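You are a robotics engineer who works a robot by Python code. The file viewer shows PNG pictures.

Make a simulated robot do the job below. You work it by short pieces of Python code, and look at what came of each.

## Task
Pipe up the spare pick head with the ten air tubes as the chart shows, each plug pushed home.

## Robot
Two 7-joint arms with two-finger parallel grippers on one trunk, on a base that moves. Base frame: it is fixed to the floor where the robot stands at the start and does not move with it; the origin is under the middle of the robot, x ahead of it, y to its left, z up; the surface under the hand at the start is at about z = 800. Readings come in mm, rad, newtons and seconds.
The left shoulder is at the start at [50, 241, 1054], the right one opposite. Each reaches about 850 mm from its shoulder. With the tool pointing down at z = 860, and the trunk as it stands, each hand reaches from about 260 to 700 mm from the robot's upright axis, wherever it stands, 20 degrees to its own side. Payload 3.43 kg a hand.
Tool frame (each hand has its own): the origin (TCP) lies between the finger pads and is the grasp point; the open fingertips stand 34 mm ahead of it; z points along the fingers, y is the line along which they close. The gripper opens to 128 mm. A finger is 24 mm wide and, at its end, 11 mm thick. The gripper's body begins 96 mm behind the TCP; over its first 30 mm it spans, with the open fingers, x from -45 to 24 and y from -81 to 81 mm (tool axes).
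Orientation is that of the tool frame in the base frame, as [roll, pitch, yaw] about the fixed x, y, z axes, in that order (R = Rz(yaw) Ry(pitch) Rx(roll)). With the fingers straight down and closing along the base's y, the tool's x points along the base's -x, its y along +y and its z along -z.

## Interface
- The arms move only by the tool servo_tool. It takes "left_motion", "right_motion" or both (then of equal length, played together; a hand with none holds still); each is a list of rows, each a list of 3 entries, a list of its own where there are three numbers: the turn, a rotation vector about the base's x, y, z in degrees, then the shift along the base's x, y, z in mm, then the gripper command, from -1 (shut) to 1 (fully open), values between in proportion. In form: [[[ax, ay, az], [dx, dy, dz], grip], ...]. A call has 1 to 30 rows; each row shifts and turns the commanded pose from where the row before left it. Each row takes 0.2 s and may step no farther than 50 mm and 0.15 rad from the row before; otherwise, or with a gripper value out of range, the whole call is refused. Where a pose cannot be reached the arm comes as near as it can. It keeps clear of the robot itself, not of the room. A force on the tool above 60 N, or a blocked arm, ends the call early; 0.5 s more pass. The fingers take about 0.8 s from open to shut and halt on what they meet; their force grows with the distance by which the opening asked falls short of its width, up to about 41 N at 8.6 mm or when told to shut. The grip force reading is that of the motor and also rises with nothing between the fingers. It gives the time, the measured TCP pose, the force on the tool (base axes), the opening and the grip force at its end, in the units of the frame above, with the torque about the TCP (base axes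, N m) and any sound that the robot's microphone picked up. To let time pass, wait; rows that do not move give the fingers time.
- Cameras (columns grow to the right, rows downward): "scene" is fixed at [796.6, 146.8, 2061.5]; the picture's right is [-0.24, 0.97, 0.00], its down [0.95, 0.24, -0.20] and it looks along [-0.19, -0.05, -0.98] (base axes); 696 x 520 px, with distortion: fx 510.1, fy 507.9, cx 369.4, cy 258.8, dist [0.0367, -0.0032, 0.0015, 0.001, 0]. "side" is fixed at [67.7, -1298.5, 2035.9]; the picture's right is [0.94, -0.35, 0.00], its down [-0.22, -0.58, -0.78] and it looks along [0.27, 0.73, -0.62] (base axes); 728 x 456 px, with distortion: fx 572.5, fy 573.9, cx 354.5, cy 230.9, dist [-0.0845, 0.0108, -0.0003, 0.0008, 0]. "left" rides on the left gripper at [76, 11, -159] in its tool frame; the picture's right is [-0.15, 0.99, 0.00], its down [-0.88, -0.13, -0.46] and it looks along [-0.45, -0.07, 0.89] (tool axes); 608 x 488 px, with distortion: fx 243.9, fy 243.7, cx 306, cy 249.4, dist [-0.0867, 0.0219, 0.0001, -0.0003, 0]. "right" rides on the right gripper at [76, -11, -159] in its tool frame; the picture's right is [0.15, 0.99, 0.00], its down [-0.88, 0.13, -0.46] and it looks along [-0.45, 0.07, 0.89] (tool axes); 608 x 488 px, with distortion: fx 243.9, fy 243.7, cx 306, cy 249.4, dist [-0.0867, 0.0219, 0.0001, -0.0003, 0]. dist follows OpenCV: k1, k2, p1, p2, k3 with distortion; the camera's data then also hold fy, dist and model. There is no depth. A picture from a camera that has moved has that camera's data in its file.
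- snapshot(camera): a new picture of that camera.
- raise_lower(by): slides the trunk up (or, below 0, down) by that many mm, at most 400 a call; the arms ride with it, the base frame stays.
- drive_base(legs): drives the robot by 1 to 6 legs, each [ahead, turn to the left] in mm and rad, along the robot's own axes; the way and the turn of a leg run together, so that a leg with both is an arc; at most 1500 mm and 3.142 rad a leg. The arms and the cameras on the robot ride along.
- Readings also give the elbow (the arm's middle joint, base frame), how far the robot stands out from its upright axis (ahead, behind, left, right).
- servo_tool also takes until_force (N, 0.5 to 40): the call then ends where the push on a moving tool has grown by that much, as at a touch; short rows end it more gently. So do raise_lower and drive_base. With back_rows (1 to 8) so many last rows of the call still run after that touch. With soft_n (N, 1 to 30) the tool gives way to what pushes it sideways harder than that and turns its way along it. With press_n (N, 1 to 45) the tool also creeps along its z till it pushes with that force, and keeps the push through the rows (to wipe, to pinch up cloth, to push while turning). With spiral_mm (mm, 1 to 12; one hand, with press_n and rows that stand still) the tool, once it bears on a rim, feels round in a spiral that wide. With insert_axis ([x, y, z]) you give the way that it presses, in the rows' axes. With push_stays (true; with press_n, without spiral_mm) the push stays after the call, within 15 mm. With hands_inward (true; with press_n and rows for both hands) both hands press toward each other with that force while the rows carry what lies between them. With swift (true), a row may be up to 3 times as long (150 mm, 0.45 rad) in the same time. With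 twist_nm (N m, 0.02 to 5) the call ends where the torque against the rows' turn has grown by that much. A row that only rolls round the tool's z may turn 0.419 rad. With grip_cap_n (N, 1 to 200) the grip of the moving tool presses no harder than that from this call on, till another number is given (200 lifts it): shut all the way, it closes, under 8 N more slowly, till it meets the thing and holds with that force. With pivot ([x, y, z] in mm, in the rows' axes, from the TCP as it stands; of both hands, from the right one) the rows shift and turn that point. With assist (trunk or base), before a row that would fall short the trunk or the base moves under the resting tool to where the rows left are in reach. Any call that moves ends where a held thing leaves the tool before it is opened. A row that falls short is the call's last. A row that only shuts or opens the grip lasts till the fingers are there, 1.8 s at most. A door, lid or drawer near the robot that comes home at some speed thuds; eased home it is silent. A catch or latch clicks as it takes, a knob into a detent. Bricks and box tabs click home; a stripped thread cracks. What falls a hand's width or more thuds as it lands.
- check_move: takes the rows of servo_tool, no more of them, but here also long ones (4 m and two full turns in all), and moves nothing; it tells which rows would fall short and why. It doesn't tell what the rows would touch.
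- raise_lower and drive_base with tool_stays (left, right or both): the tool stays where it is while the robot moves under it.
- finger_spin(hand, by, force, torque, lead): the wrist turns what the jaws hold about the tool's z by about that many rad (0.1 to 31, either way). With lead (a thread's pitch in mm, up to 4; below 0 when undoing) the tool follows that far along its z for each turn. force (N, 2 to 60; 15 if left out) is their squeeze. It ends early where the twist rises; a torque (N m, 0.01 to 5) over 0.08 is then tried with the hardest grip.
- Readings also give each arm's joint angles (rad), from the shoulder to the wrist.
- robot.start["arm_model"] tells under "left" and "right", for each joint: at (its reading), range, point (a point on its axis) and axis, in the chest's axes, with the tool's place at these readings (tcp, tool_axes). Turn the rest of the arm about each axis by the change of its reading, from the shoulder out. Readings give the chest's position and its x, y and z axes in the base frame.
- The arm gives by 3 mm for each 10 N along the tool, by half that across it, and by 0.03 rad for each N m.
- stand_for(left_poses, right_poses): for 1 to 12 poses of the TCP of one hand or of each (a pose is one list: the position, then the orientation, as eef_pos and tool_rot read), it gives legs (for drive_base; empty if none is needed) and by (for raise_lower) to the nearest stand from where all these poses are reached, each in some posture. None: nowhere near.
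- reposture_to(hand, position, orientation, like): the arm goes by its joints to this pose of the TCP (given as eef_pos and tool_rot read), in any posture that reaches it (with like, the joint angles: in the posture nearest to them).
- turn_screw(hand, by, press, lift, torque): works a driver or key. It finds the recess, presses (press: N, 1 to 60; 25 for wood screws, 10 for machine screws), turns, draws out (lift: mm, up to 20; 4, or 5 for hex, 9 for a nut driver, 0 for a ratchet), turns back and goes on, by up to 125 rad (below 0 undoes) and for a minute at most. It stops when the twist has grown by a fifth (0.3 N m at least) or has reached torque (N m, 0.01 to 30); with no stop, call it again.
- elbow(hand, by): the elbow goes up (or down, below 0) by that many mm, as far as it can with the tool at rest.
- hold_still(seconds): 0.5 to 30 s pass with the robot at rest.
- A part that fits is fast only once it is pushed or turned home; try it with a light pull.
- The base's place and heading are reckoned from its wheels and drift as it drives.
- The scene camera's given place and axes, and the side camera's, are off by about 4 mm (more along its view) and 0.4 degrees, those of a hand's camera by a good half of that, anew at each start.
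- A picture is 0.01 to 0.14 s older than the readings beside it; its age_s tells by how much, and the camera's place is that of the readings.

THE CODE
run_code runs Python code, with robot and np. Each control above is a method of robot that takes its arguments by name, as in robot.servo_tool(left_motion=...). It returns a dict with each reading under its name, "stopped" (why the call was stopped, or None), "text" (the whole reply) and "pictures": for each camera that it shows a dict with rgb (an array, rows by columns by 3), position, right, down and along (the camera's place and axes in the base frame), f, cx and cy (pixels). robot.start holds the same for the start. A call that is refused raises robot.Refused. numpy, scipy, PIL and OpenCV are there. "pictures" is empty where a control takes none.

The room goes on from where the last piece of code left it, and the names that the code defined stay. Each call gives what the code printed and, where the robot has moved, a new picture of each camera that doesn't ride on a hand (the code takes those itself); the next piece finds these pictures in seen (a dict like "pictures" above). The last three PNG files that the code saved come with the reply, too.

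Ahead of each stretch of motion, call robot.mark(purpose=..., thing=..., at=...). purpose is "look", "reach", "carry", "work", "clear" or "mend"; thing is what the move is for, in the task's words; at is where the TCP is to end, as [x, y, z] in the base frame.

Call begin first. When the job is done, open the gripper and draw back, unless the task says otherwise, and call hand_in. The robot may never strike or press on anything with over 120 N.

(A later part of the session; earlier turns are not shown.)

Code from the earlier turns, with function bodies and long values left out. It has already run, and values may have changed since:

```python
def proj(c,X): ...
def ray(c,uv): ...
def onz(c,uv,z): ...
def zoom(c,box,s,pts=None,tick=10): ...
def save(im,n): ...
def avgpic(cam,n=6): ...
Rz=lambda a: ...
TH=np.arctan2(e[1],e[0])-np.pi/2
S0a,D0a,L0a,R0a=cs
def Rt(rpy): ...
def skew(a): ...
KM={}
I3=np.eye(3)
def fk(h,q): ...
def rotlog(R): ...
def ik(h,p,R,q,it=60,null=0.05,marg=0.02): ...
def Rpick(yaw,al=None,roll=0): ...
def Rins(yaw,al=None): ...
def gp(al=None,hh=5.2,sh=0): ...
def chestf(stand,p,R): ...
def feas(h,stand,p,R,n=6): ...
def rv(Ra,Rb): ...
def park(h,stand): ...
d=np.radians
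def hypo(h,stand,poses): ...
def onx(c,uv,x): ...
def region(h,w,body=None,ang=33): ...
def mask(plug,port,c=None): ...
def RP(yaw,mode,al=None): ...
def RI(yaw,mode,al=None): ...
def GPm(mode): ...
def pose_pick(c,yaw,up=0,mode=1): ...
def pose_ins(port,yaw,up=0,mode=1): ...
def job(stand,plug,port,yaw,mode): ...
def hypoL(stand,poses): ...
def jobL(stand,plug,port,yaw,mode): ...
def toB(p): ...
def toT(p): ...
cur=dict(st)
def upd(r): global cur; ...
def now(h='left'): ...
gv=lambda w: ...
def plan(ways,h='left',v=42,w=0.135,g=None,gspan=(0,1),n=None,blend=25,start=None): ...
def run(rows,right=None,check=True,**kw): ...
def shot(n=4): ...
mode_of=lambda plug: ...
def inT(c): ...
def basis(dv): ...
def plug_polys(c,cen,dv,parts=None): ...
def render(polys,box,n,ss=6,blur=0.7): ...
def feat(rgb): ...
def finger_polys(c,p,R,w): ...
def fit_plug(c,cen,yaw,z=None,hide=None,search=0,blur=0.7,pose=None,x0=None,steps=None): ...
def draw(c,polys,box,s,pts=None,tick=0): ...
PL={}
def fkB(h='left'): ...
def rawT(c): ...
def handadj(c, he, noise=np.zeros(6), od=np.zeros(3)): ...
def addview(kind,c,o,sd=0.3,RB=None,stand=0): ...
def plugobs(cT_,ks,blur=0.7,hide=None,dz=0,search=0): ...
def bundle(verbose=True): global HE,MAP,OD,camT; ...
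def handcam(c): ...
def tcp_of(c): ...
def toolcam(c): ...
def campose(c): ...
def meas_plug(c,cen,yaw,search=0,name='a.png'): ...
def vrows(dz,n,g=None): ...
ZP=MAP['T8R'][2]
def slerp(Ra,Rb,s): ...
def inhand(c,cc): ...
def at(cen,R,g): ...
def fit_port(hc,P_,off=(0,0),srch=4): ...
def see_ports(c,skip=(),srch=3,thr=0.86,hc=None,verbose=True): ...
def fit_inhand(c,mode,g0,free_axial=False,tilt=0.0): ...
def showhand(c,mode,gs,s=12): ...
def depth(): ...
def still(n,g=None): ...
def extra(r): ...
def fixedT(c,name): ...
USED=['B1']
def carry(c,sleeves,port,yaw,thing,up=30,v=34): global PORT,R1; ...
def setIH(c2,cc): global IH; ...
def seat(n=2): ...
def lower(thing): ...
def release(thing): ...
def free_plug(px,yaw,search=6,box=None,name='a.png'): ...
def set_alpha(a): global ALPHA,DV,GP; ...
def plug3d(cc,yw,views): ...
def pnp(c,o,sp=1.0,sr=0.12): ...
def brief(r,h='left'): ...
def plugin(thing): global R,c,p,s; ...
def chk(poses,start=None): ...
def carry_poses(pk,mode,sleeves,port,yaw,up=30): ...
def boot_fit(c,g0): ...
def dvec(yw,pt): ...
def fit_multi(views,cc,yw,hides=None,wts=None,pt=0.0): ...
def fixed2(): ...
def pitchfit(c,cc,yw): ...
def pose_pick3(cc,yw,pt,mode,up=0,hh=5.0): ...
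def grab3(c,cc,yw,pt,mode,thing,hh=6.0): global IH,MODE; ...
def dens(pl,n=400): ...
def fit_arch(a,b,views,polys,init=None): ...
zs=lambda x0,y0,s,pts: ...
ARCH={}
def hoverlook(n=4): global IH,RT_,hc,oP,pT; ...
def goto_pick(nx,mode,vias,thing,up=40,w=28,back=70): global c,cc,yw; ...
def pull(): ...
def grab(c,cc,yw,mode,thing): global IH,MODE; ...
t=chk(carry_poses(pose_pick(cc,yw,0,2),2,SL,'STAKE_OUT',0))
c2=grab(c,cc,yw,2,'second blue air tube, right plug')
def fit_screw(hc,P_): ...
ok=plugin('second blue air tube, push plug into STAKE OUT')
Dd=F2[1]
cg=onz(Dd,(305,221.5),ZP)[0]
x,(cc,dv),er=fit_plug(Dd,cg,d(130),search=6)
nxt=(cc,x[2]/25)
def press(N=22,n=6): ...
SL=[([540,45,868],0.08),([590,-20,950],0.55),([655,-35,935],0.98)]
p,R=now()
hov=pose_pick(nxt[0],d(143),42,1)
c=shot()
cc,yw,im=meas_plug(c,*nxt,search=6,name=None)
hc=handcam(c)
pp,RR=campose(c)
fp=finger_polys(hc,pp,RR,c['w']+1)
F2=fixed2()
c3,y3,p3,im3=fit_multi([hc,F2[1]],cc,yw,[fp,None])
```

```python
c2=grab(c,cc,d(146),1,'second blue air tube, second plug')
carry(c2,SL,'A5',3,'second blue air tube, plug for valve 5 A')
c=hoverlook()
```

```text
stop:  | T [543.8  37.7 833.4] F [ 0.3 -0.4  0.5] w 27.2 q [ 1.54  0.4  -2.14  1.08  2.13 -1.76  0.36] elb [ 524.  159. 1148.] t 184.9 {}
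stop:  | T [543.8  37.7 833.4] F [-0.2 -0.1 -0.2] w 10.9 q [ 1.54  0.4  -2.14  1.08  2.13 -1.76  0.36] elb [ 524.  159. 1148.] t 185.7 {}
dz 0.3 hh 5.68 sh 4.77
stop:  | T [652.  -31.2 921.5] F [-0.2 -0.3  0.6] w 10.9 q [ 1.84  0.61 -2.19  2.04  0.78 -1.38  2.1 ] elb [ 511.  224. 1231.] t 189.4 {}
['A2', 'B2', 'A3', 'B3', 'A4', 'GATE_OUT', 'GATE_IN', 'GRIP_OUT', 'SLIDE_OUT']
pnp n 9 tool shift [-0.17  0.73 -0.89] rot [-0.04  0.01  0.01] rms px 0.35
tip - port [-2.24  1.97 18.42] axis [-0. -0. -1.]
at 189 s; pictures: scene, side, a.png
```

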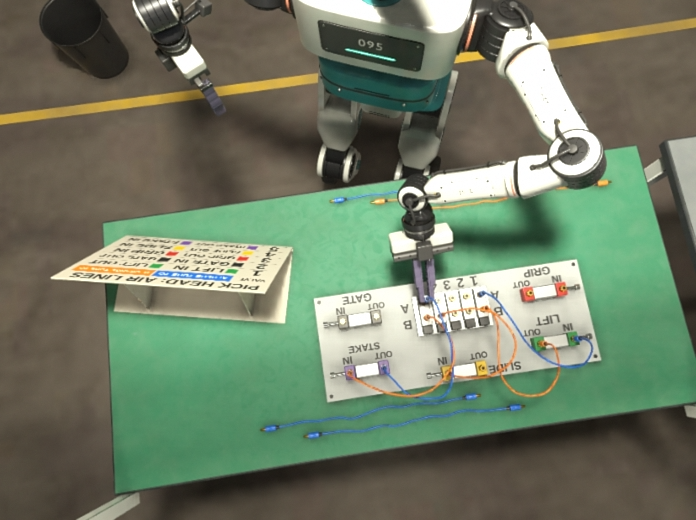

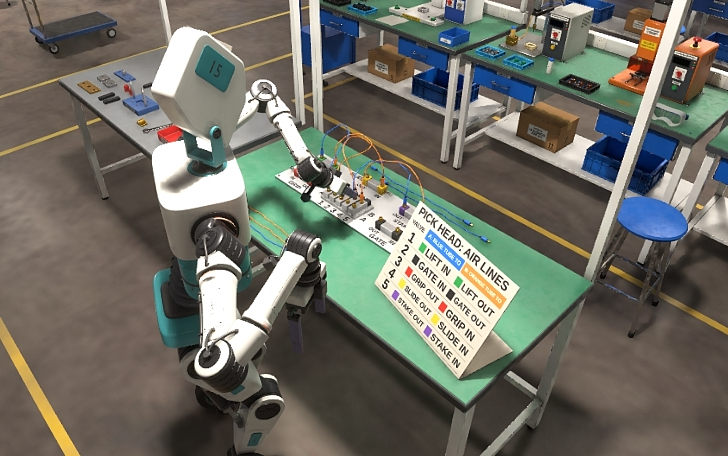

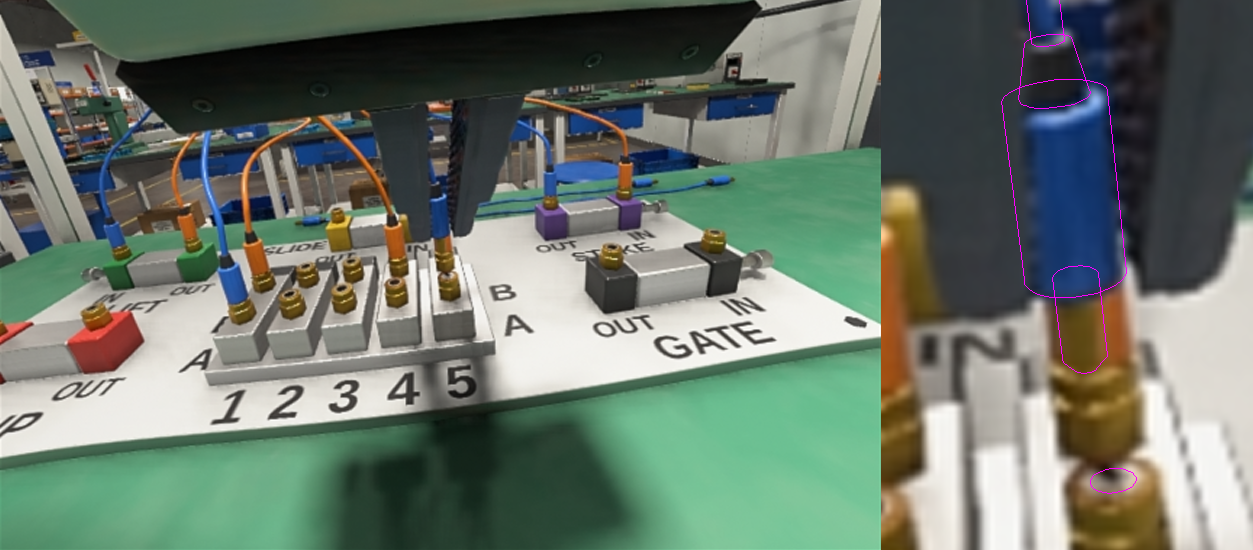

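```python
ok=plugin('second blue air tube, push plug into valve 5 A'); print(ok)
F2=fixed2()
save(zoom(F2[0],(330,270,600,430),5,tick=10),'a.png'); save(zoom(F2[1],(305,110,445,220),8,tick=10),'b.png')
save(np.hstack([zoom(c,(275,180,335,260),6,tick=0)[::-1,::-1],zoom(c,(150,180,250,260),6,tick=0)[::-1,::-1]]),'c.png')
```

```text
stop: stopped in row 9 (left hand): the force on the tool changed by as much | T [655.6 -33.6 898.4] F [-2.1  0.4 -2.4] w 10.9 q [ 1.78  0.58 -2.19  1.99  0.74 -1.37  2.12] elb [ 518.  213. 1215.] t 191.7 {}
drop SLIDE_OUT 2.3
pnp n 8 tool shift [-0.67 -0.46 -0.58] rot [0.01 0.04 0.05] rms px 0.34
sleeve - port [ 0.97 -0.22 19.37]
stop:  | T [654.6 -34.8 891. ] F [-11.7   5.7  19.7] w 10.9 q [ 1.75  0.56 -2.2   1.98  0.7  -1.39  2.14] elb [ 520.  209. 1204.] t 193.1 {'left_mean force': [-8.93, -0.34, 10.92], 'heard': 'snap'}
drop SLIDE_OUT 3.6
pnp n 8 tool shift [-0.24 -0.75 -0.91] rot [-0.04  0.04  0.03] rms px 0.32
sleeve - port [ 0.41 -0.36 12.88]
stop:  | T [655.7 -34.1 891.6] F [-5.4  0.4  3.3] w 10.9 q [ 1.76  0.58 -2.19  1.99  0.72 -1.37  2.12] elb [ 517.  213. 1212.] t 193.8 {}
stop:  | T [656.1 -34.1 891.9] F [-5.5 -0.6 -3.5] w 10.9 q [ 1.76  0.59 -2.18  1.99  0.73 -1.36  2.11] elb [ 518.  215. 1209.] t 195.2 {'left_mean force': [-4.34, -2.01, -3.21]}
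pnp n 9 tool shift [ 0.92 -0.77  0.19] rot [-0.1   0.04  0.09] rms px 0.42
sleeve - port [ 1.08 -0.13 12.94]
heard snap pull -3.5 collet 19.4 pressed 12.9 pulled 12.9
True
at 195 s; pictures: scene, side, a.png, b.png, c.png
```

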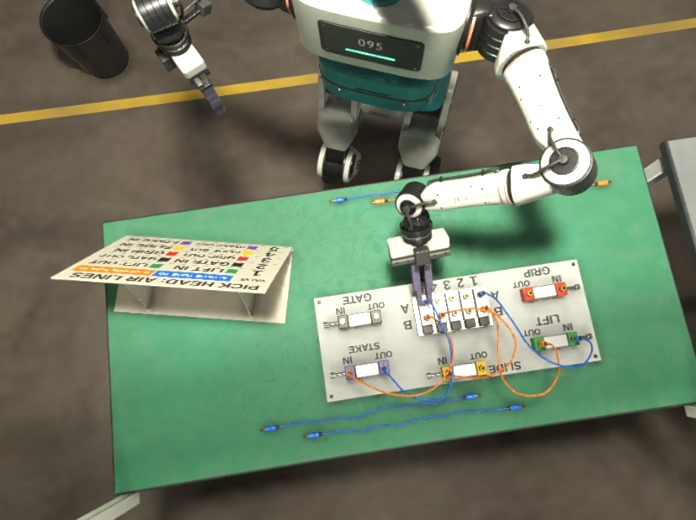

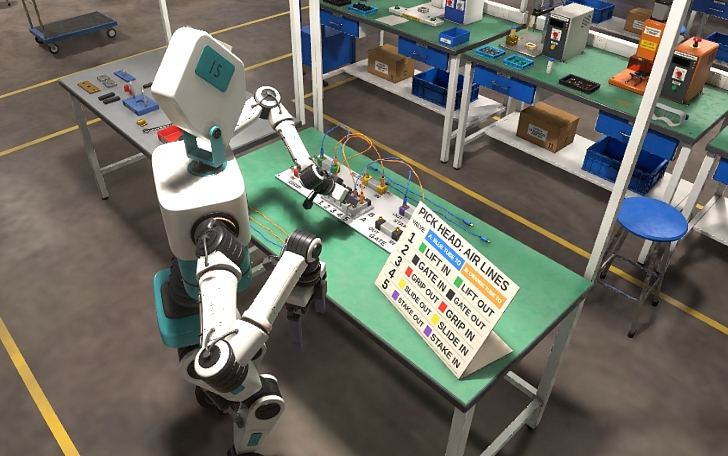

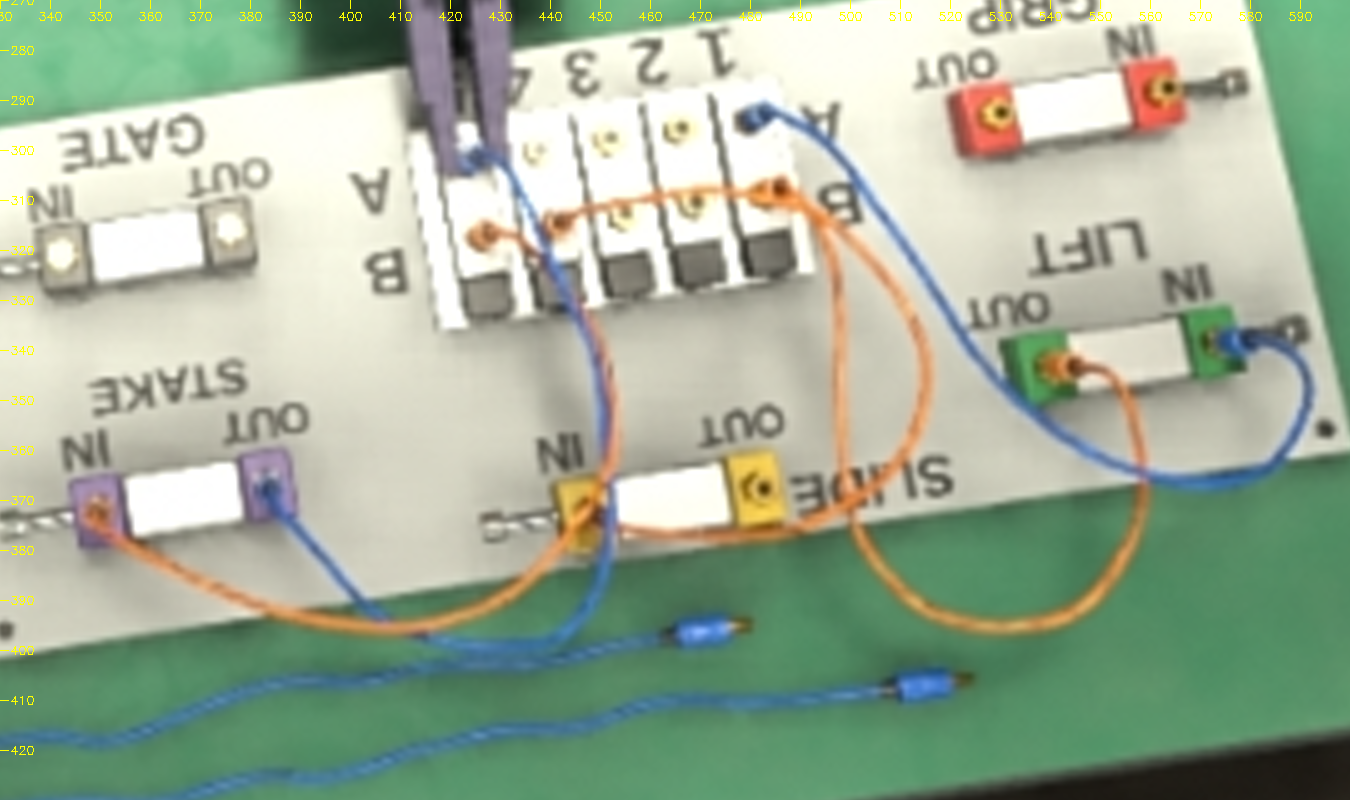

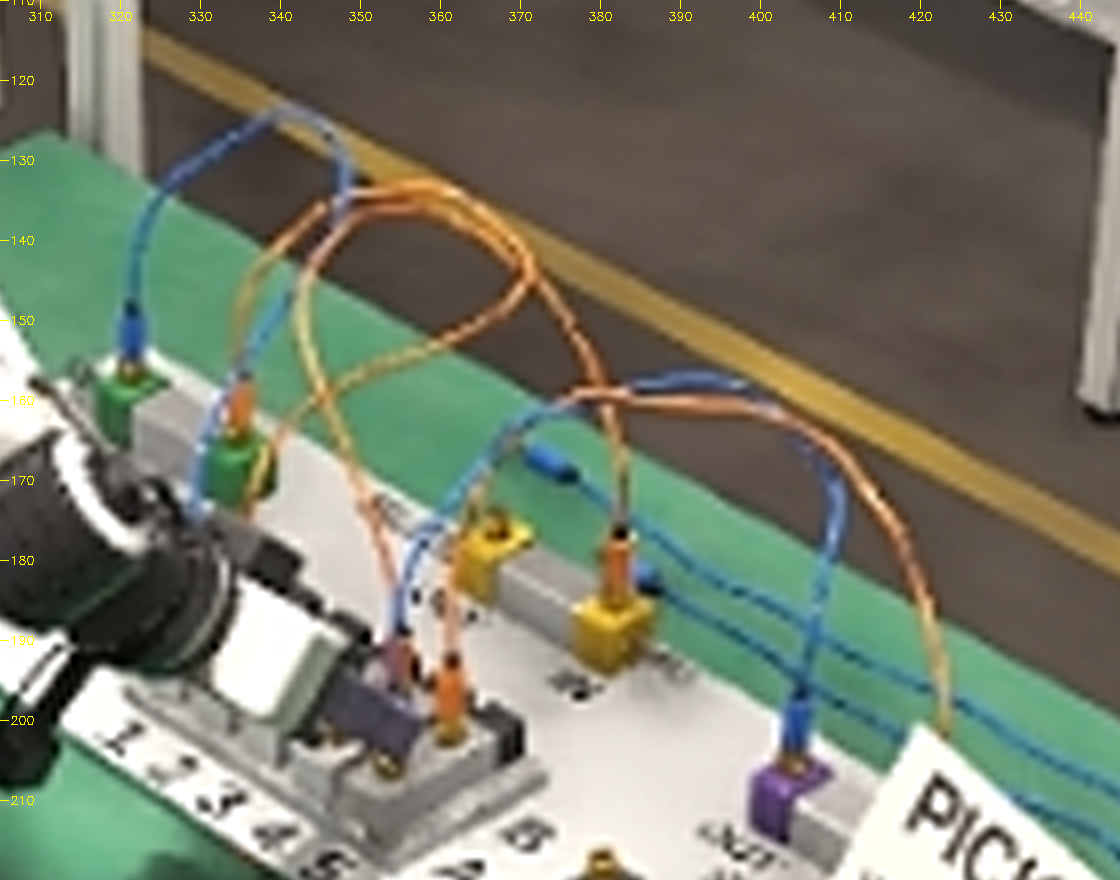

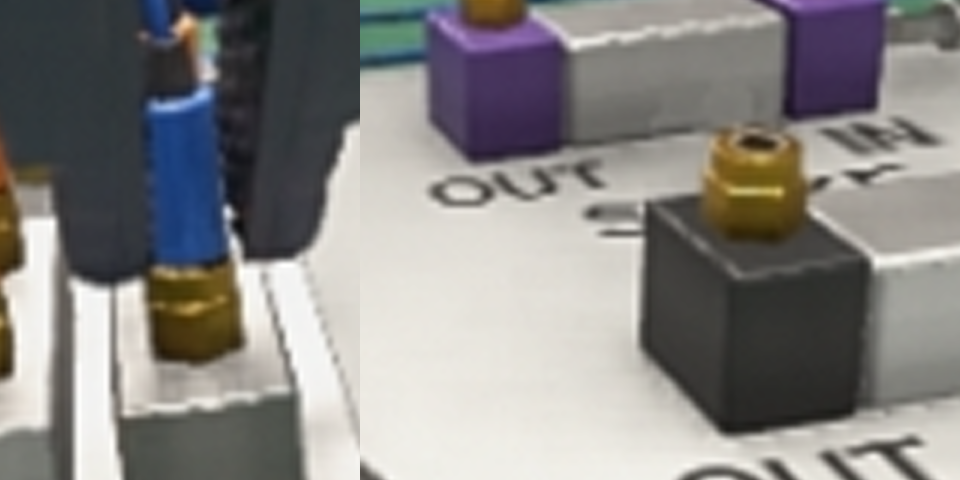

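```python
ARCH['B5']=fit_arch('B5','STAKE_IN',F2,[zs(330,270,5,[(490,232),(525,245),(565,285),(600,340),(615,410),(600,490),(560,555),(490,608),(400,631),(300,620),(200,580),(98,520)]),zs(305,110,8,[(452,655),(455,570),(478,490),(520,428),(580,395),(660,400),(750,405),(820,440),(880,505),(920,590),(945,700)])])
ARCH['A5']=fit_arch('A5','STAKE_OUT',F2,[zs(330,270,5,[(478,155),(505,172),(540,240),(580,320),(603,400),(611,490),(600,580),(565,630),(500,650),(430,635),(375,610),(320,548),(272,490)]),zs(305,110,8,[(398,625),(420,545),(470,485),(520,425),(580,398),(650,385),(705,378),(765,400),(815,450),(838,500),(822,590),(800,690)])])
ARCH['A1']=fit_arch('A1','LIFT_IN',F2,[zs(330,270,5,[(762,112),(810,135),(870,200),(930,285),(990,370),(1060,435),(1140,473),(1210,485),(1275,468),(1308,410),(1298,360),(1270,340),(1240,338)]),zs(305,110,8,[(195,515),(210,430),(248,355),(290,290),(335,225),(345,165),(320,120),(283,110),(220,150),(160,200),(137,250),(131,305)])])
def boxd(Q,lo,hi): return np.linalg.norm(np.maximum(np.maximum(np.array(lo)-Q,Q-np.array(hi)),0),axis=1)+np.minimum(np.maximum(np.array(lo)-Q,Q-np.array(hi)).max(1),0)
def segd(Q,a,b,r):
    a=np.array(a,float);b=np.array(b,float); t=np.clip((Q-a)@(b-a)/((b-a)@(b-a)),0,1); return np.linalg.norm(Q-a-t[:,None]*(b-a),axis=1)-r
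def hand_d(p,R,X,w=13):
    Q=(X-p)@R
    return dict(fing=np.minimum(boxd(Q,[-12,-w/2-10,-9],[12,w/2+10,34]),boxd(Q,[-12,-w/2-18,-96],[12,w/2+18,-9])),body=boxd(Q,[-40,-75,-150],[24,75,-96]),neck=np.minimum(segd(Q,[0,0,-170],[0,0,-236],46),segd(Q,[0,0,-236],[0,0,-236.1],52)),cam=np.minimum(segd(Q,[79,11,-165],[86,11,-180],20),segd(Q,[30,5,-185],[80,11,-175],8)))
def clear(p,R,keys=None,w=13,lim=15):
    out={}
    for k,C in ARCH.items():
        if keys and k not in keys: continue
        dd=hand_d(p,R,dens(C,200),w); n=min(dd,key=lambda q:dd[q].min())
        if dd[n].min()-2<lim: out[k]=(n,int(dd[n].min()-2))
    return out
for al in (40,50,60):
    set_alpha(al)
    for y in (120,135,150,165,180,200):
        P0=pose_ins(MAP['SLIDE_OUT'],d(y),0,2); P1=pose_ins(MAP['SLIDE_OUT'],d(y),22,2)
        print(al,y,'wrist',(P0[0]-236*P0[1][:,2]).round(),clear(*P0),clear(*P1))
set_alpha(40)
for k in ('T10L','T10R','T9L','T9R'):
    for m in (1,2): print(k,m,clear(*pose_pick(MAP[k],PL[k][1],0,m),w=28),clear(*pose_pick(MAP[k],PL[k][1],45,m),w=28))
```

```text
B5 STAKE_IN rms 0.28 len 443.0
[[717, -31, 890], [730, -21, 925], [757, -5, 949], [793, 0, 964], [831, -10, 969], [861, -36, 964], [878, -72, 966], [881, -111, 959], [869, -148, 949], [851, -182, 940], [832, -213, 923], [816, -227, 892]]
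A5 STAKE_OUT rms 0.41 len 438.0
[[681, -31, 890], [694, -25, 926], [722, -19, 952], [758, -12, 967], [796, -6, 971], [835, -9, 967], [873, -20, 964], [894, -50, 957], [889, -88, 948], [866, -118, 939], [837, -137, 922], [816, -147, 892]]
A1 LIFT_IN rms 0.73 len 443.0
[[681, 105, 890], [696, 111, 925], [724, 122, 951], [757, 132, 971], [793, 144, 983], [828, 161, 990], [855, 188, 1000], [869, 226, 1001], [865, 260, 985], [849, 286, 959], [829, 301, 929], [816, 302, 892]]
40 120 wrist [ 940.  -76. 1069.] {'B4': ('fing', -5), 'B5': ('body', -22), 'A5': ('body', -18)} {'B4': ('fing', -9), 'B5': ('body', -6), 'A5': ('body', -2)}
40 135 wrist [ 976.  -48. 1069.] {'B4': ('fing', 7), 'B5': ('body', -3), 'A5': ('body', -17)} {'B4': ('fing', 0), 'B5': ('body', 1), 'A5': ('body', -1)}
40 150 wrist [1005.  -11. 1069.] {'A5': ('body', 0)} {'B4': ('fing', 10), 'A5': ('body', 14)}
40 165 wrist [1022.   32. 1069.] {} {'B1': ('fing', 11)}
40 180 wrist [1028.   78. 1069.] {'B1': ('fing', 11)} {'B1': ('fing', 0)}
40 200 wrist [1018.  138. 1069.] {'B1': ('fing', -5)} {'B1': ('fing', -12)}
50 120 wrist [ 955. -104. 1034.] {'B4': ('fing', 0), 'B5': ('body', -24), 'A5': ('body', -28)} {'B4': ('fing', -5), 'B5': ('body', -22), 'A5': ('body', -17)}
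50 135 wrist [ 999.  -71. 1034.] {'B5': ('body', -3), 'A5': ('body', -20)} {'B4': ('fing', 6), 'B5': ('body', 0), 'A5': ('body', -12)}
50 150 wrist [1032.  -27. 1034.] {'A5': ('body', 0)} {'A5': ('body', 11)}
50 165 wrist [1053.   23. 1034.] {} {}
50 180 wrist [1060.   78. 1034.] {} {'B1': ('fing', 11)}
50 200 wrist [1048.  149. 1034.] {'B1': ('body', -5)} {'B1': ('fing', -4)}
60 120 wrist [ 968. -126.  994.] {'B4': ('fing', 7), 'B5': ('body', -6), 'A5': ('body', -15)} {'B4': ('fing', 0), 'B5': ('body', -22), 'A5': ('body', -28)}
60 135 wrist [1017.  -89.  994.] {'B5': ('body', 10), 'A5': ('body', -8)} {'B4': ('fing', 13), 'B5': ('body', 0), 'A5': ('body', -15)}
60 150 wrist [1054.  -40.  994.] {'A5': ('body', 14)} {'A5': ('body', 10)}
60 165 wrist [1078.   17.  994.] {} {}
60 180 wrist [1086.   78.  994.] {} {}
60 200 wrist [1071.  158.  994.] {} {'B1': ('body', 9)}
T10L 1 {'B4': ('body', 9), 'A5': ('neck', 6)} {'B4': ('body', 9), 'A5': ('body', 12)}
T10L 2 {'B4': ('body', 9), 'A5': ('neck', 6)} {'B4': ('body', 9), 'A5': ('body', 12)}
T10R 1 {} {'B5': ('body', 9)}
T10R 2 {} {}
T9L 1 {'B5': ('neck', -11), 'A5': ('neck', -15)} {'B5': ('body', -20), 'A5': ('body', -28)}
T9L 2 {'B5': ('neck', -11), 'A5': ('neck', -15)} {'B5': ('body', -28), 'A5': ('body', -23)}
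T9R 1 {} {}
T9R 2 {} {}
at 195 s; pictures: none, as the robot has not moved
```

```python
Rn=avgpic('right',3); RnT=inT(Rn); print(RnT['position'],RnT['along'])
save(zoom(Rn,(0,0,608,340),2.2,tick=50),'a.png')
save(np.hstack([zoom(F2[0],(290,40,480,200),4.5,tick=20),zoom(F2[1],(390,300,600,456),4.5*160/156,tick=20)[:720,:700]]),'b.png')
```

```text
[  81.79 -400.54 1168.3 ] [ 0.26 -0.37 -0.89]
Traceback (most recent call last):
  File "code63", line 4, in <module>
    save(np.hstack([zoom(F2[0],(290,40,480,200),4.5,tick=20),zoom(F2[1],(390,300,600,456),4.5*160/156,tick=20)[:720,:700]]),'b.png')
         ~~~~~~~~~^^^^^^^^^^^^^^^^^^^^^^^^^^^^^^^^^^^^^^^^^^^^^^^^^^^^^^^^^^^^^^^^^^^^^^^^^^^^^^^^^^^^^^^^^^^^^^^^^^^^^^^^^
ValueError: all the input array dimensions except for the concatenation axis must match exactly, but along dimension 0, the array at index 0 has size 720 and the array at index 1 has size 719
at 195 s; pictures: a.png
```

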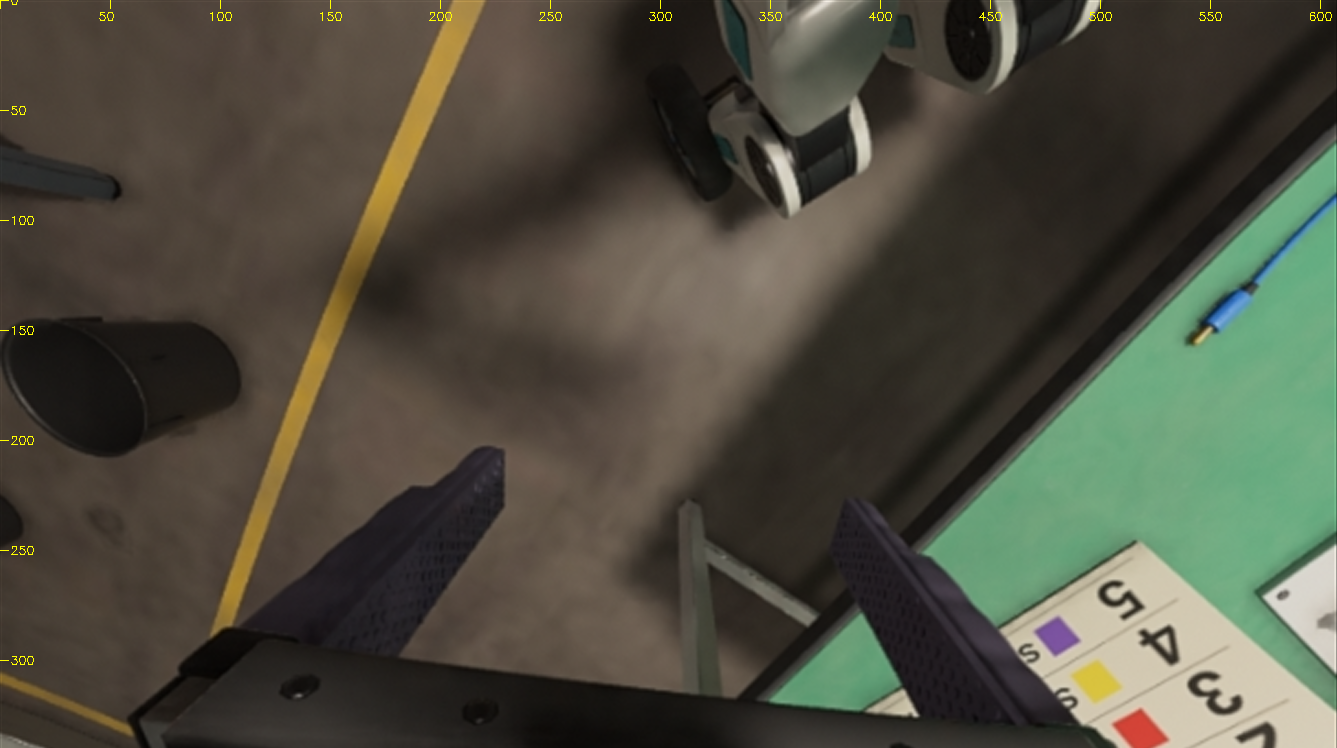

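```python
def mirror_tri(cL,uL,cR,uR):
    dl=ray(cL,uL)[0]; dr=ray(cR,uR)[0]*[1,-1,1]; A=np.zeros((3,3));b=np.zeros(3)
    for o_,dd in((cL['position'],dl),(cR['position']*[1,-1,1],dr)):
        M=I3-np.outer(dd,dd);A+=M;b+=M@o_
    X=np.linalg.solve(A,b); return X.round(),np.linalg.norm(np.cross(X-cL['position'],dl)).round(1)
print('pelvis front corner top',mirror_tri(L0a,(85,22),D0a,(191,357)))
print('pelvis front corner bottom',mirror_tri(L0a,(101,28),D0a,(190,369)))
print('thigh plate front top',mirror_tri(L0a,(160,52),D0a,(208,397)))
print('thigh patch',mirror_tri(L0a,(169.5,48.5),D0a,(207,410)))
print('thigh end',mirror_tri(L0a,(182,99),D0a,(239,401)))
print('knee cap centre',mirror_tri(L0a,(205,111.5),D0a,(255,421.5)))
for uv in [(607,45),(607,62),(500,148),(500,163)]: print('edge',onx(RnT,uv,358).round())
def stand_after(turn,D):
    hd=-TH+cur['robot x, y, heading'][2]+turn; a=toT(np.r_[cur['robot x, y, heading'][:2],0])[:2]+D*np.array([np.cos(hd),np.sin(hd)]); return (a[0],a[1],hd,cur['chest position'][2])
def chk_from(stand,poses,pre=()):
    hd0=-TH+cur['robot x, y, heading'][2]; a0=toT(np.r_[cur['robot x, y, heading'][:2],0]); out=list(pre)
    for P_,Rn_ in poses:
        pc,Rc=chestf(stand,P_,Rn_); out.append((Rz(hd0)@pc+[a0[0],a0[1],cur['chest position'][2]],Rz(hd0)@Rc))
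    t=chk(out); return 'ok' if t.startswith('every') else t.replace('left hand would fall short: ','').replace(' (1 is at the shoulder)','').split('; another')[0].split('; with')[0]
for turn,D in ((-22,190),(-30,205),(-15,190)):
    sd=stand_after(d(turn),D); S_=np.array(sd[:2])+Rz(sd[2])[:2,:2]@[50,241]; print(np.round(sd,2),'S_L',S_.round())
    for al,m,y in ((35,2,145),(35,1,145),(40,2,145),(40,1,145)):
        set_alpha(al); pk=pose_pick(MAP['T10L'],d(90),0,m); ins=pose_ins(MAP['SLIDE_OUT'],d(y),25,m)
        pre=[(p-80*R[:,2]+[0,0,60],R)]
        a=pose_pick([860,120,1080],d(80),0,m); mid=at([960,30,1040],slerp(pk[1],ins[1],0.5),GPm(m))
        print(al,m,y,chk_from(sd,[a,pose_pick(MAP['T10L'],d(90),50,m),pk,pose_pick(MAP['T10L'],d(90),200,m),mid,(ins[0]-90*ins[1][:,2],ins[1]),ins,pose_ins(MAP['SLIDE_OUT'],d(y),-12,m)],pre))
```

```text
pelvis front corner top (array([ -3., 129., 710.]), np.float64(1.0))
pelvis front corner bottom (array([-17., 114., 644.]), np.float64(1.2))
thigh plate front top (array([ 17., 183., 575.]), np.float64(2.2))
thigh patch (array([  2., 191., 528.]), np.float64(1.1))
thigh end (array([105., 164., 487.]), np.float64(2.1))
knee cap centre (array([139., 184., 385.]), np.float64(0.8))
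edge [358. -68. 761.]
edge [358. -98. 789.]
edge [ 358. -233.  753.]
edge [ 358. -258.  781.]
[ 208.69 -165.05   -0.78 1169.8 ] S_L [414. -29.]
35 2 145 ok
35 1 145 row 2, 3, 7, 8, 9 (row 2: joint 3, 6 at its end; short by 143.0 mm and 0.593 rad
40 2 145 row 7 (row 7: joint 6 at its end; short by 50.0 mm and 0.628 rad
40 1 145 row 2, 3, 7, 8, 9 (row 2: joint 3, 6 at its end; short by 143.0 mm and 0.576 rad
[ 197.8  -194.46   -0.92 1169.8 ] S_L [420. -89.]
35 2 145 row 2, 3, 4, 5, 6, 7, 8, 9 (row 2: joint 3, 6 at its end; short by 291.0 mm and 0.908 rad
35 1 145 row 2, 3, 4, 5, 6, 7, 8, 9 (row 2: joint 3, 6 at its end; short by 278.0 mm and 0.96 rad
40 2 145 row 2, 3, 4, 5, 6, 7, 8, 9 (row 2: joint 3, 6 at its end; short by 291.0 mm and 0.89 rad
40 1 145 row 2, 3, 4, 5, 6, 7, 8, 9 (row 2: joint 3, 6 at its end; short by 285.0 mm and 0.942 rad
[ 224.   -147.63   -0.66 1169.8 ] S_L [411.  12.]
35 2 145 row 7 (row 7: joint 6 at its end; short by 11.0 mm and 0.122 rad
35 1 145 row 2, 7, 8, 9 (row 2: joint 3, 6 at its end; short by 48.0 mm and 0.244 rad
40 2 145 row 7, 8 (row 7: joint 6 at its end; short by 72.0 mm and 0.89 rad
40 1 145 row 2, 7, 8, 9 (row 2: joint 3, 6 at its end; short by 38.0 mm and 0.192 rad
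at 195 s; pictures: scene, side
```

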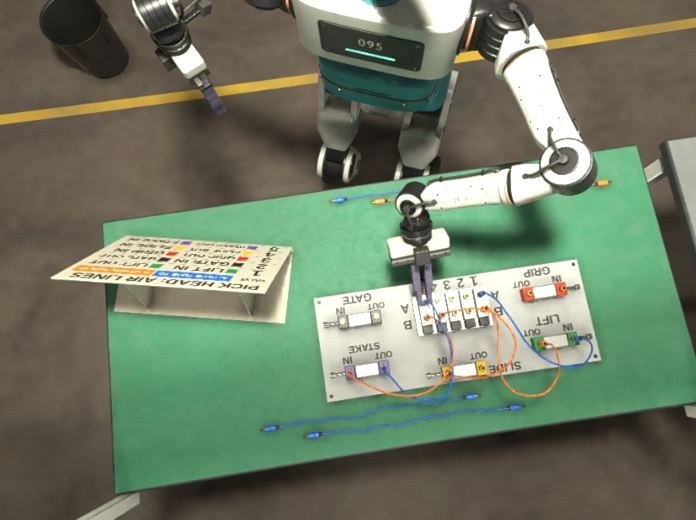

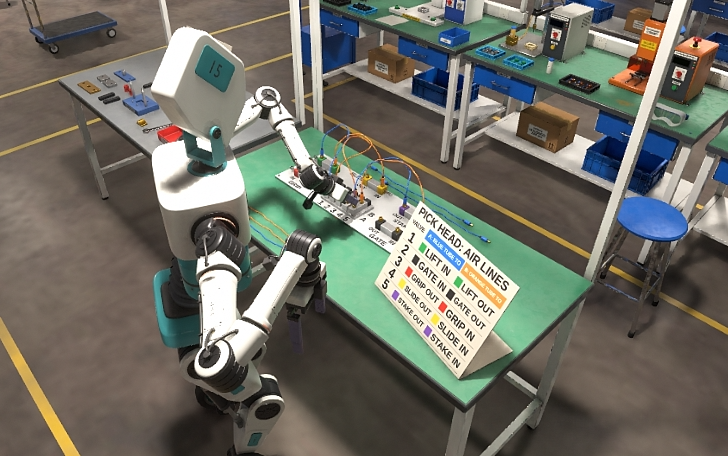

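```python
def swivel(stand,P_,R_,q0):
    # follow the arm's self-motion both ways, return the posture with the best margin
    pc,Rc=chestf(stand,P_,R_); m=KM['left']; best=None
    q,ep,er,ps=ik('left',pc,Rc,q0,it=80)
    if ep>1 or er>0.01: return None
    for sg in(1,-1):
        qq=q.copy(); prev=None
        for i in range(45):
            x,Rr,ps,As=fk('left',qq); J=np.vstack([np.cross(As,x-ps).T/300,As.T]); n=np.linalg.svd(J)[2][-1]
            n=n*(sg*np.sign(n[2]) if prev is None else np.sign(n@prev)); prev=n
            mg=np.minimum(qq-m['lo'],m['hi']-qq); 
            if best is None or mg.min()>best[0]: best=(mg.min(),qq.copy(),ps[3])
            q2,ep,er,_=ik('left',pc,Rc,qq+0.08*n,it=4,null=0)
            if ep>1 or er>0.01: break
            qq=q2
    return best
qL=np.array([1.7,0.8,-2.2,0.8,1.4,-1.6,-0.3])
for hd,Xa in ((-15,275),(-23,258),(-32,245),(-42,228)):
  for Ys in (-50,10,70):
    off=Rz(d(hd))[:2,:2]@[50,241]; sd=(Xa,Ys-off[1],d(hd),1170); out=[]
    set_alpha(35)
    for P_,q0 in ((pose_pick(MAP['T10L'],d(90),0,2),qL+[0,0,0,0,0,0,2.9]),(pose_ins(MAP['SLIDE_OUT'],d(145),0,2),qL),(pose_ins(MAP['SLIDE_OUT'],d(145),40,2),qL),(pose_pick(MAP['T10R']+[0,40,0],d(-90),0,2),np.array([1.2,0.5,-1.5,0.8,2.2,-1,-1.])),(pose_pick(MAP['T9R'],d(-90),0,2),np.array([1.2,0.5,-1.5,0.8,2.2,-1,-1.]))):
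        b=swivel(sd,*P_,q0); out.append(None if b is None else (round(float(b[0]),2),round(float(b[1][3]),2),round(float(b[1][6]),1)))
    print(hd,np.round(sd[:2]),'S_L',round(Xa+off[0]),Ys,out)
```

```text
-15 [ 275. -270.] S_L 386 -50 [(0.44, 0.47, 2.1), (0.19, 0.46, -0.5), (0.15, 0.54, -0.5), (0.56, 0.59, -1.5), (0.63, 0.67, -1.3)]
-15 [ 275. -210.] S_L 386 10 [(0.31, 0.34, 2.1), (0.17, 0.47, -0.4), (0.14, 0.55, -0.4), (0.47, 0.51, -1.5), (0.28, 0.32, -1.5)]
-15 [ 275. -150.] S_L 386 70 [None, (0.13, 0.35, -0.4), (0.1, 0.45, -0.3), (0.1, 0.13, -1.7), None]
-23 [ 258. -252.] S_L 398 -50 [(0.53, 0.65, 1.6), (0.22, 0.65, -0.4), (0.17, 0.71, -0.4), (0.7, 0.74, -1.5), (0.76, 0.79, -1.3)]
-23 [ 258. -192.] S_L 398 10 [(0.46, 0.58, 1.7), (0.2, 0.66, -0.3), (0.16, 0.71, -0.3), (0.64, 0.67, -1.4), (0.52, 0.55, -1.3)]
-23 [ 258. -132.] S_L 398 70 [(0.31, 0.35, 2.2), (0.18, 0.59, -0.2), (0.14, 0.65, -0.2), (0.47, 0.51, -1.4), None]
-32 [ 245. -228.] S_L 415 -50 [(0.44, 0.82, 1.5), (0.23, 0.83, -0.3), (0.16, 0.88, -0.3), (0.86, 0.89, -1.4), (0.9, 0.93, -1.2)]
-32 [ 245. -168.] S_L 415 10 [(0.38, 0.77, 2.3), (0.22, 0.84, -0.2), (0.16, 0.88, -0.2), (0.81, 0.84, -1.3), (0.7, 0.74, -1.2)]
-32 [ 245. -108.] S_L 415 70 [(0.36, 0.63, 2.3), (0.21, 0.78, -0.1), (0.16, 0.83, -0.1), (0.68, 0.72, -1.3), (0.28, 0.32, -1.4)]
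-42 [ 228. -196.] S_L 426 -50 [(0.43, 0.92, 2.3), (0.21, 0.93, -0.2), (0.14, 0.97, -0.2), (0.9, 0.98, -1.4), (0.98, 1.01, -1.1)]
-42 [ 228. -136.] S_L 426 10 [(0.37, 0.87, 2.4), (0.22, 0.94, -0.1), (0.14, 0.98, -0.1), (0.9, 0.93, -1.3), (0.8, 0.84, -1.2)]
-42 [228. -76.] S_L 426 70 [(0.34, 0.75, 2.4), (0.21, 0.89, -0.1), (0.15, 0.93, -0.0), (0.79, 0.82, -1.3), (0.49, 0.53, -1.3)]
at 195 s; pictures: none, as the robot has not moved
```

```python
set_alpha(35)
LEGS=[[60,-0.32],[150,0]]
def sim_legs(legs):
    hd=-TH+cur['robot x, y, heading'][2]; a=toT(np.r_[cur['robot x, y, heading'][:2],0])[:2]
    for D,tn in legs:
        for i in range(50): a=a+D/50*np.array([np.cos(hd+tn*(i+.5)/50),np.sin(hd+tn*(i+.5)/50)])
        hd+=tn
    return (a[0],a[1],hd,cur['chest position'][2])
def ride_back(stand,P_,Rn_):
    s0=sim_legs([]); pc,Rc=chestf(stand,P_,Rn_); return Rz(s0[2])@pc+[s0[0],s0[1],s0[3]],Rz(s0[2])@Rc
def path_clear(poses,w=13,n=8):
    out={}
    for i,((a,Ra),(b,Rb)) in enumerate(zip(poses[:-1],poses[1:])):
        for s_ in np.linspace(0,1,n+1)[1:]:
            for k,v in clear(a+(b-a)*s_,slerp(Ra,Rb,s_),w=w,lim=8).items():
                if (i,k) not in out or v[1]<out[(i,k)][1]: out[(i,k)]=v
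    return out
sdC=sim_legs(LEGS); print(np.round(sdC,2))
c10=MAP['T10L']; y10=d(89)
top=pose_pick(c10+[8,-10,0],y10,265,2); trav=ride_back(sdC,*top); print(trav[0])
p,R=now(); pre=[(p-70*R[:,2],R),(np.array([590,150,1040.]),slerp(R,trav[1],0.45)),trav]
down=[top,pose_pick(c10+[12,0,0],y10,120,2),pose_pick(c10+[3,0,0],y10,45,2),pose_pick(c10,y10,0,2)]
pk=down[-1]; ins=pose_ins(MAP['SLIDE_OUT'],d(143),24,2); g=GPm(2)
rot=rotlog(ins[1]@pk[1].T); print('rot',np.degrees(np.linalg.norm(rot)))
SL10=[([962,130,900],0.0),([962,100,1020],0.05),([955,30,1045],0.55),([915,30,1000],1.0),([872,62,925],1.0)]
cp=[pk]+[at(s_,slerp(pk[1],ins[1],f),g) for s_,f in SL10]+[ins,pose_ins(MAP['SLIDE_OUT'],d(143),-10,2)]
print(chk_from(sdC,down[1:]+cp[1:],pre))
print(path_clear(down,28)); print(path_clear(cp[:-1]+[pose_ins(MAP['SLIDE_OUT'],d(143),0,2)]))
for al in (40,50):
    set_alpha(al)
    for X,Y in ((935,-310),(930,-280),(925,-250)): print(al,X,Y,clear(*pose_pick([X,Y,806.5],d(-85),0,2),w=28))
set_alpha(35)
```

```text
[ 237.53 -161.49   -0.72 1169.8 ]
[ 674.6   452.67 1095.92]
rot 142.5507861748038
row 10 (row 10: joint 3, 6 at its end; short by 6.0 mm and 0.122 rad
{(1, 'A5'): ('body', 4), (2, 'A5'): ('neck', 1)}
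{(0, 'A5'): ('body', 1), (5, 'B4'): ('fing', 0), (6, 'B4'): ('fing', 1), (6, 'A5'): ('body', -6)}
40 935 -310 {'B5': ('neck', -10), 'A5': ('neck', -3)}
40 930 -280 {'B5': ('neck', -15), 'A5': ('neck', -16)}
40 925 -250 {'B5': ('neck', -17), 'A5': ('neck', -29)}
50 935 -310 {'B5': ('body', 0)}
50 930 -280 {'B5': ('body', -9)}
50 925 -250 {'B5': ('body', -19), 'A5': ('body', -2)}
at 195 s; pictures: scene, side
```

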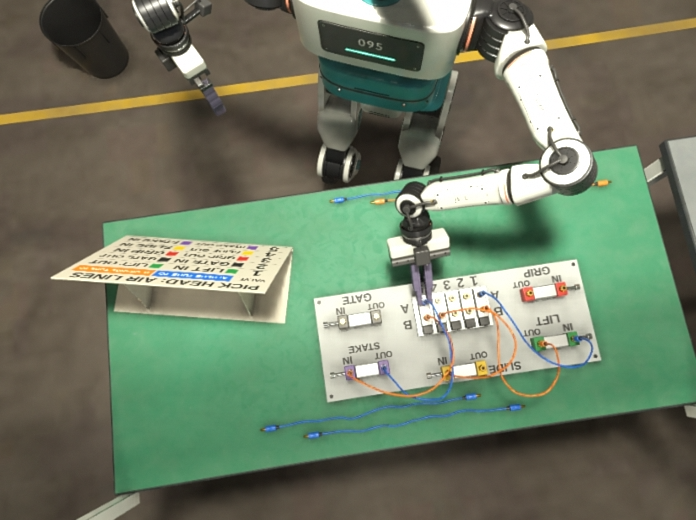

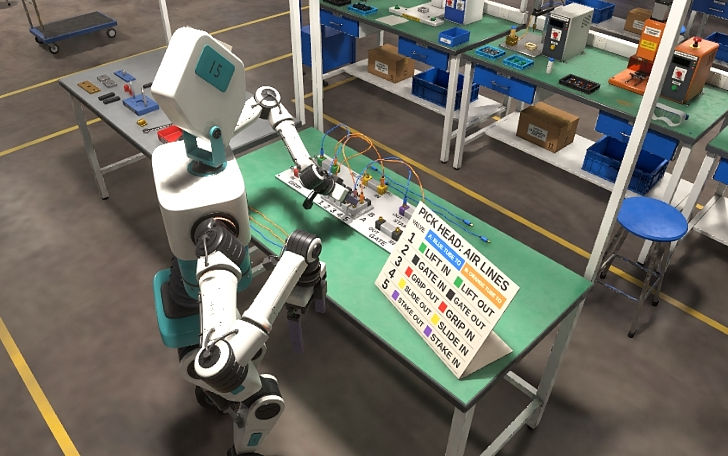

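```python
import inspect, types
names=[k for k,v in globals().items() if isinstance(v,types.FunctionType)]
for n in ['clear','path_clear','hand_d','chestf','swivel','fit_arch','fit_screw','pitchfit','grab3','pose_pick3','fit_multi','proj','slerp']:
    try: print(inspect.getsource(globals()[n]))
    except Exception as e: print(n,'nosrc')
np.set_printoptions(suppress=True,precision=2,linewidth=160)
print('now',now()); print('pre',[(a.round(0)) for a,b in pre]); print('top',top); print('trav',trav); print('down',[(a.round(0)) for a,b in down]); print(SL10, LEGS, sdC, c10,y10)
print({k:np.round(v,1).tolist() for k,v in MAP.items()}); print(USED); print({k:v for k,v in cur.items() if k!='text'})
```

```text
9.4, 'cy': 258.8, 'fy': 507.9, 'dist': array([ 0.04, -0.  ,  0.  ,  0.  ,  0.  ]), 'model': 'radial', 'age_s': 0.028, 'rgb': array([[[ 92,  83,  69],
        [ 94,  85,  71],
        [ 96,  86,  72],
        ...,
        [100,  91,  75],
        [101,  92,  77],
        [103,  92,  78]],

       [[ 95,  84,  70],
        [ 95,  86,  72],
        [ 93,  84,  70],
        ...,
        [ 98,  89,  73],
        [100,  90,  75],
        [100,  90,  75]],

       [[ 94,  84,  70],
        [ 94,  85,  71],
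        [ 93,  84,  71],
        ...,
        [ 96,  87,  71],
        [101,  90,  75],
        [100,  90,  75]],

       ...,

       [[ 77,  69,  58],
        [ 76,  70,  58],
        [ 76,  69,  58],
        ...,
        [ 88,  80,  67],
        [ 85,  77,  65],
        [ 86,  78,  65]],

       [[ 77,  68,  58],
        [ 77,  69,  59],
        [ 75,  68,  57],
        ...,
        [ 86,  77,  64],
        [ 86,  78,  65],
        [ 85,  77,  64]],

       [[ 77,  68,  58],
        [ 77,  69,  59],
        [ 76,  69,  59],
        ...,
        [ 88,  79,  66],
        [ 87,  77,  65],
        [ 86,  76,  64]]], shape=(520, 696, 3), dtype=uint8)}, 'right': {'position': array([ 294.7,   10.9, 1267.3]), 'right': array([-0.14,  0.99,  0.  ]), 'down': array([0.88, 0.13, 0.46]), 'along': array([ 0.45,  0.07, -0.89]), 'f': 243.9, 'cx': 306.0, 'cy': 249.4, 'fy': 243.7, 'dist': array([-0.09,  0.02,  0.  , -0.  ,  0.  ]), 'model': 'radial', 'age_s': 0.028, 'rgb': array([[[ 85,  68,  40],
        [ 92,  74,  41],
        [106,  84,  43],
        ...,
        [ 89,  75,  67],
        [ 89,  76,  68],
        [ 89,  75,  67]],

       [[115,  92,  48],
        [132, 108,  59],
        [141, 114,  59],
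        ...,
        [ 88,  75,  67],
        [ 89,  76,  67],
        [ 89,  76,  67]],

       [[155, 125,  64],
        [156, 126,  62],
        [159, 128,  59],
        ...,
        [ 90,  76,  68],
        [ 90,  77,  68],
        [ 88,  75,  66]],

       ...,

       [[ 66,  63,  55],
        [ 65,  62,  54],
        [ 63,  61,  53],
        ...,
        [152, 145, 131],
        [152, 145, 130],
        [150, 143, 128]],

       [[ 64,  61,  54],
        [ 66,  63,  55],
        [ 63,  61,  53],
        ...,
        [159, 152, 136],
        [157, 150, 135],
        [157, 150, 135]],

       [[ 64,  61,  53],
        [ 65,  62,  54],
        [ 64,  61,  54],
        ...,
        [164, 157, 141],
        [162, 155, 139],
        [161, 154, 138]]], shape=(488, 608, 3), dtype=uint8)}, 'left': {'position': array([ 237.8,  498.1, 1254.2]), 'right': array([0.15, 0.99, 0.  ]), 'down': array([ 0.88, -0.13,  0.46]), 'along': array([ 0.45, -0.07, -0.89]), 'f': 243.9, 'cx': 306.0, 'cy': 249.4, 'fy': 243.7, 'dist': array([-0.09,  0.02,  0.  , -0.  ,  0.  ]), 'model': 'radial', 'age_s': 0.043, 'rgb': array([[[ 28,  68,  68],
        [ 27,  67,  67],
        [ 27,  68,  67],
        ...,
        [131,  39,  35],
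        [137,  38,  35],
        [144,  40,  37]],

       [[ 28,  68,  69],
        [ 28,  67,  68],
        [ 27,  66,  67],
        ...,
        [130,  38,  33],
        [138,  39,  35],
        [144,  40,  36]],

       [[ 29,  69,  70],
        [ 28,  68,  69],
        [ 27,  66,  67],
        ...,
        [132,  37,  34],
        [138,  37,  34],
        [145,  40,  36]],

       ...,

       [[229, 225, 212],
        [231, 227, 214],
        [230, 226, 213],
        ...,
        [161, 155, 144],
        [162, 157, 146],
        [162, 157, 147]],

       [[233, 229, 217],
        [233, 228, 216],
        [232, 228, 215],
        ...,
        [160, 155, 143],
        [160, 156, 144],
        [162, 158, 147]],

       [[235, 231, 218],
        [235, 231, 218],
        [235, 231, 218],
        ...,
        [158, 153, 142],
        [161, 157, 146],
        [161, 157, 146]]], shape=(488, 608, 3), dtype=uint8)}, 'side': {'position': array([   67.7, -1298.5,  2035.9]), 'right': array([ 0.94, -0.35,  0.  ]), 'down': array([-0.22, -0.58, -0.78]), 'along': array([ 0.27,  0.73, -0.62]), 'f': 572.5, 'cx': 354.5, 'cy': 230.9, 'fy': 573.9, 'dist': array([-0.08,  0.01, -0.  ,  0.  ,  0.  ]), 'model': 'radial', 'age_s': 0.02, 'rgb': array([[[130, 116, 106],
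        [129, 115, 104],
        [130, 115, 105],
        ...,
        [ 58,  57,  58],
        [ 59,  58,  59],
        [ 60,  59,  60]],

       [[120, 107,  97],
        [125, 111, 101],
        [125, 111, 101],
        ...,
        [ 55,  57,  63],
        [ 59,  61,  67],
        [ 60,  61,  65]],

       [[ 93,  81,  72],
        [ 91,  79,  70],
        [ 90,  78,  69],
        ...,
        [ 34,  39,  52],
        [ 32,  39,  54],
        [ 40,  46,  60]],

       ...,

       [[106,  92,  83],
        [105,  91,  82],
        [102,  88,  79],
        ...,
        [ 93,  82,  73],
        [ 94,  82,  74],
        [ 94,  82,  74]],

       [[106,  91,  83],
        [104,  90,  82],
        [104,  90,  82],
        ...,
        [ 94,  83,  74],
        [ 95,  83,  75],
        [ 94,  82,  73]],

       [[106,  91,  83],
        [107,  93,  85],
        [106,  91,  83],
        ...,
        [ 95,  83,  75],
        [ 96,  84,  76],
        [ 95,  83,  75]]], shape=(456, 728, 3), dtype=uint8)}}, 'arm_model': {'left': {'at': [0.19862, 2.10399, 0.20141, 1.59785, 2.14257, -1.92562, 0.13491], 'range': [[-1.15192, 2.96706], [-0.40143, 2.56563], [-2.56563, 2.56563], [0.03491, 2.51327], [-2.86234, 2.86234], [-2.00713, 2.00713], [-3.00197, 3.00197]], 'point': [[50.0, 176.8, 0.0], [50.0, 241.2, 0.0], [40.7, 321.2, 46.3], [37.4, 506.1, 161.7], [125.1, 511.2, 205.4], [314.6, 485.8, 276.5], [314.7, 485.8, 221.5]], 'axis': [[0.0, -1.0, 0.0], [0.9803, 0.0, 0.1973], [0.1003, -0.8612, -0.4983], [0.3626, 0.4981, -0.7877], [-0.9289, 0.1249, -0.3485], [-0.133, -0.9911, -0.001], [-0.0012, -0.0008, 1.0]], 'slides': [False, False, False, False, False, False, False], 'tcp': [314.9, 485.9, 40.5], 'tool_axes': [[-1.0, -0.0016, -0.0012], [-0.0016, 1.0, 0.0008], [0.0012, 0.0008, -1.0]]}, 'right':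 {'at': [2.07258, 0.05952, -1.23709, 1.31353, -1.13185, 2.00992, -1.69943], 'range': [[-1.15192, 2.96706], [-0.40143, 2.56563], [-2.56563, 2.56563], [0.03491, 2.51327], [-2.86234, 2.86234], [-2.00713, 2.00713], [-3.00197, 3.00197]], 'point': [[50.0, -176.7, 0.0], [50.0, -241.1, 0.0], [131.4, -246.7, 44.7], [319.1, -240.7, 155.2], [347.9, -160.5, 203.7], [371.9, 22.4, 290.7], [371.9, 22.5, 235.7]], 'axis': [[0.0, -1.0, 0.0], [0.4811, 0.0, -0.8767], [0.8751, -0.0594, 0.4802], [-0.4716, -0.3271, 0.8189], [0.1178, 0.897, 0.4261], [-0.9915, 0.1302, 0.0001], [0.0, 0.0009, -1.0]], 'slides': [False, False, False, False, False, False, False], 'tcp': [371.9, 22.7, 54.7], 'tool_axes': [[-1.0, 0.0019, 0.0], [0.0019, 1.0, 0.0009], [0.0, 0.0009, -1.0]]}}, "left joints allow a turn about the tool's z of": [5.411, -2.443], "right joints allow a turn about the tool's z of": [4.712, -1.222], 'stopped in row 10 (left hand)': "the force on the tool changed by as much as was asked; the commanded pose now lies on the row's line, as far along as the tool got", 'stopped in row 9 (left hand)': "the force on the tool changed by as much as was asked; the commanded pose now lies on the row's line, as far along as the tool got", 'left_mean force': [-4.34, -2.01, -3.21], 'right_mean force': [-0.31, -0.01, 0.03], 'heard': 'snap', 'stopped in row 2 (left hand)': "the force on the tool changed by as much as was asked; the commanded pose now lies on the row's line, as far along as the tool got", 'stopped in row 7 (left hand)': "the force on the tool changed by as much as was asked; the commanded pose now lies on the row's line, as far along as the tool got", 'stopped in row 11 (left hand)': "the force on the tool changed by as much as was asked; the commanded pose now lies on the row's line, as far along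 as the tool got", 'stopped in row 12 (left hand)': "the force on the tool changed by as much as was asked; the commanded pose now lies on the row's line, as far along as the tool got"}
at 195 s; pictures: none, as the robot has not moved
```

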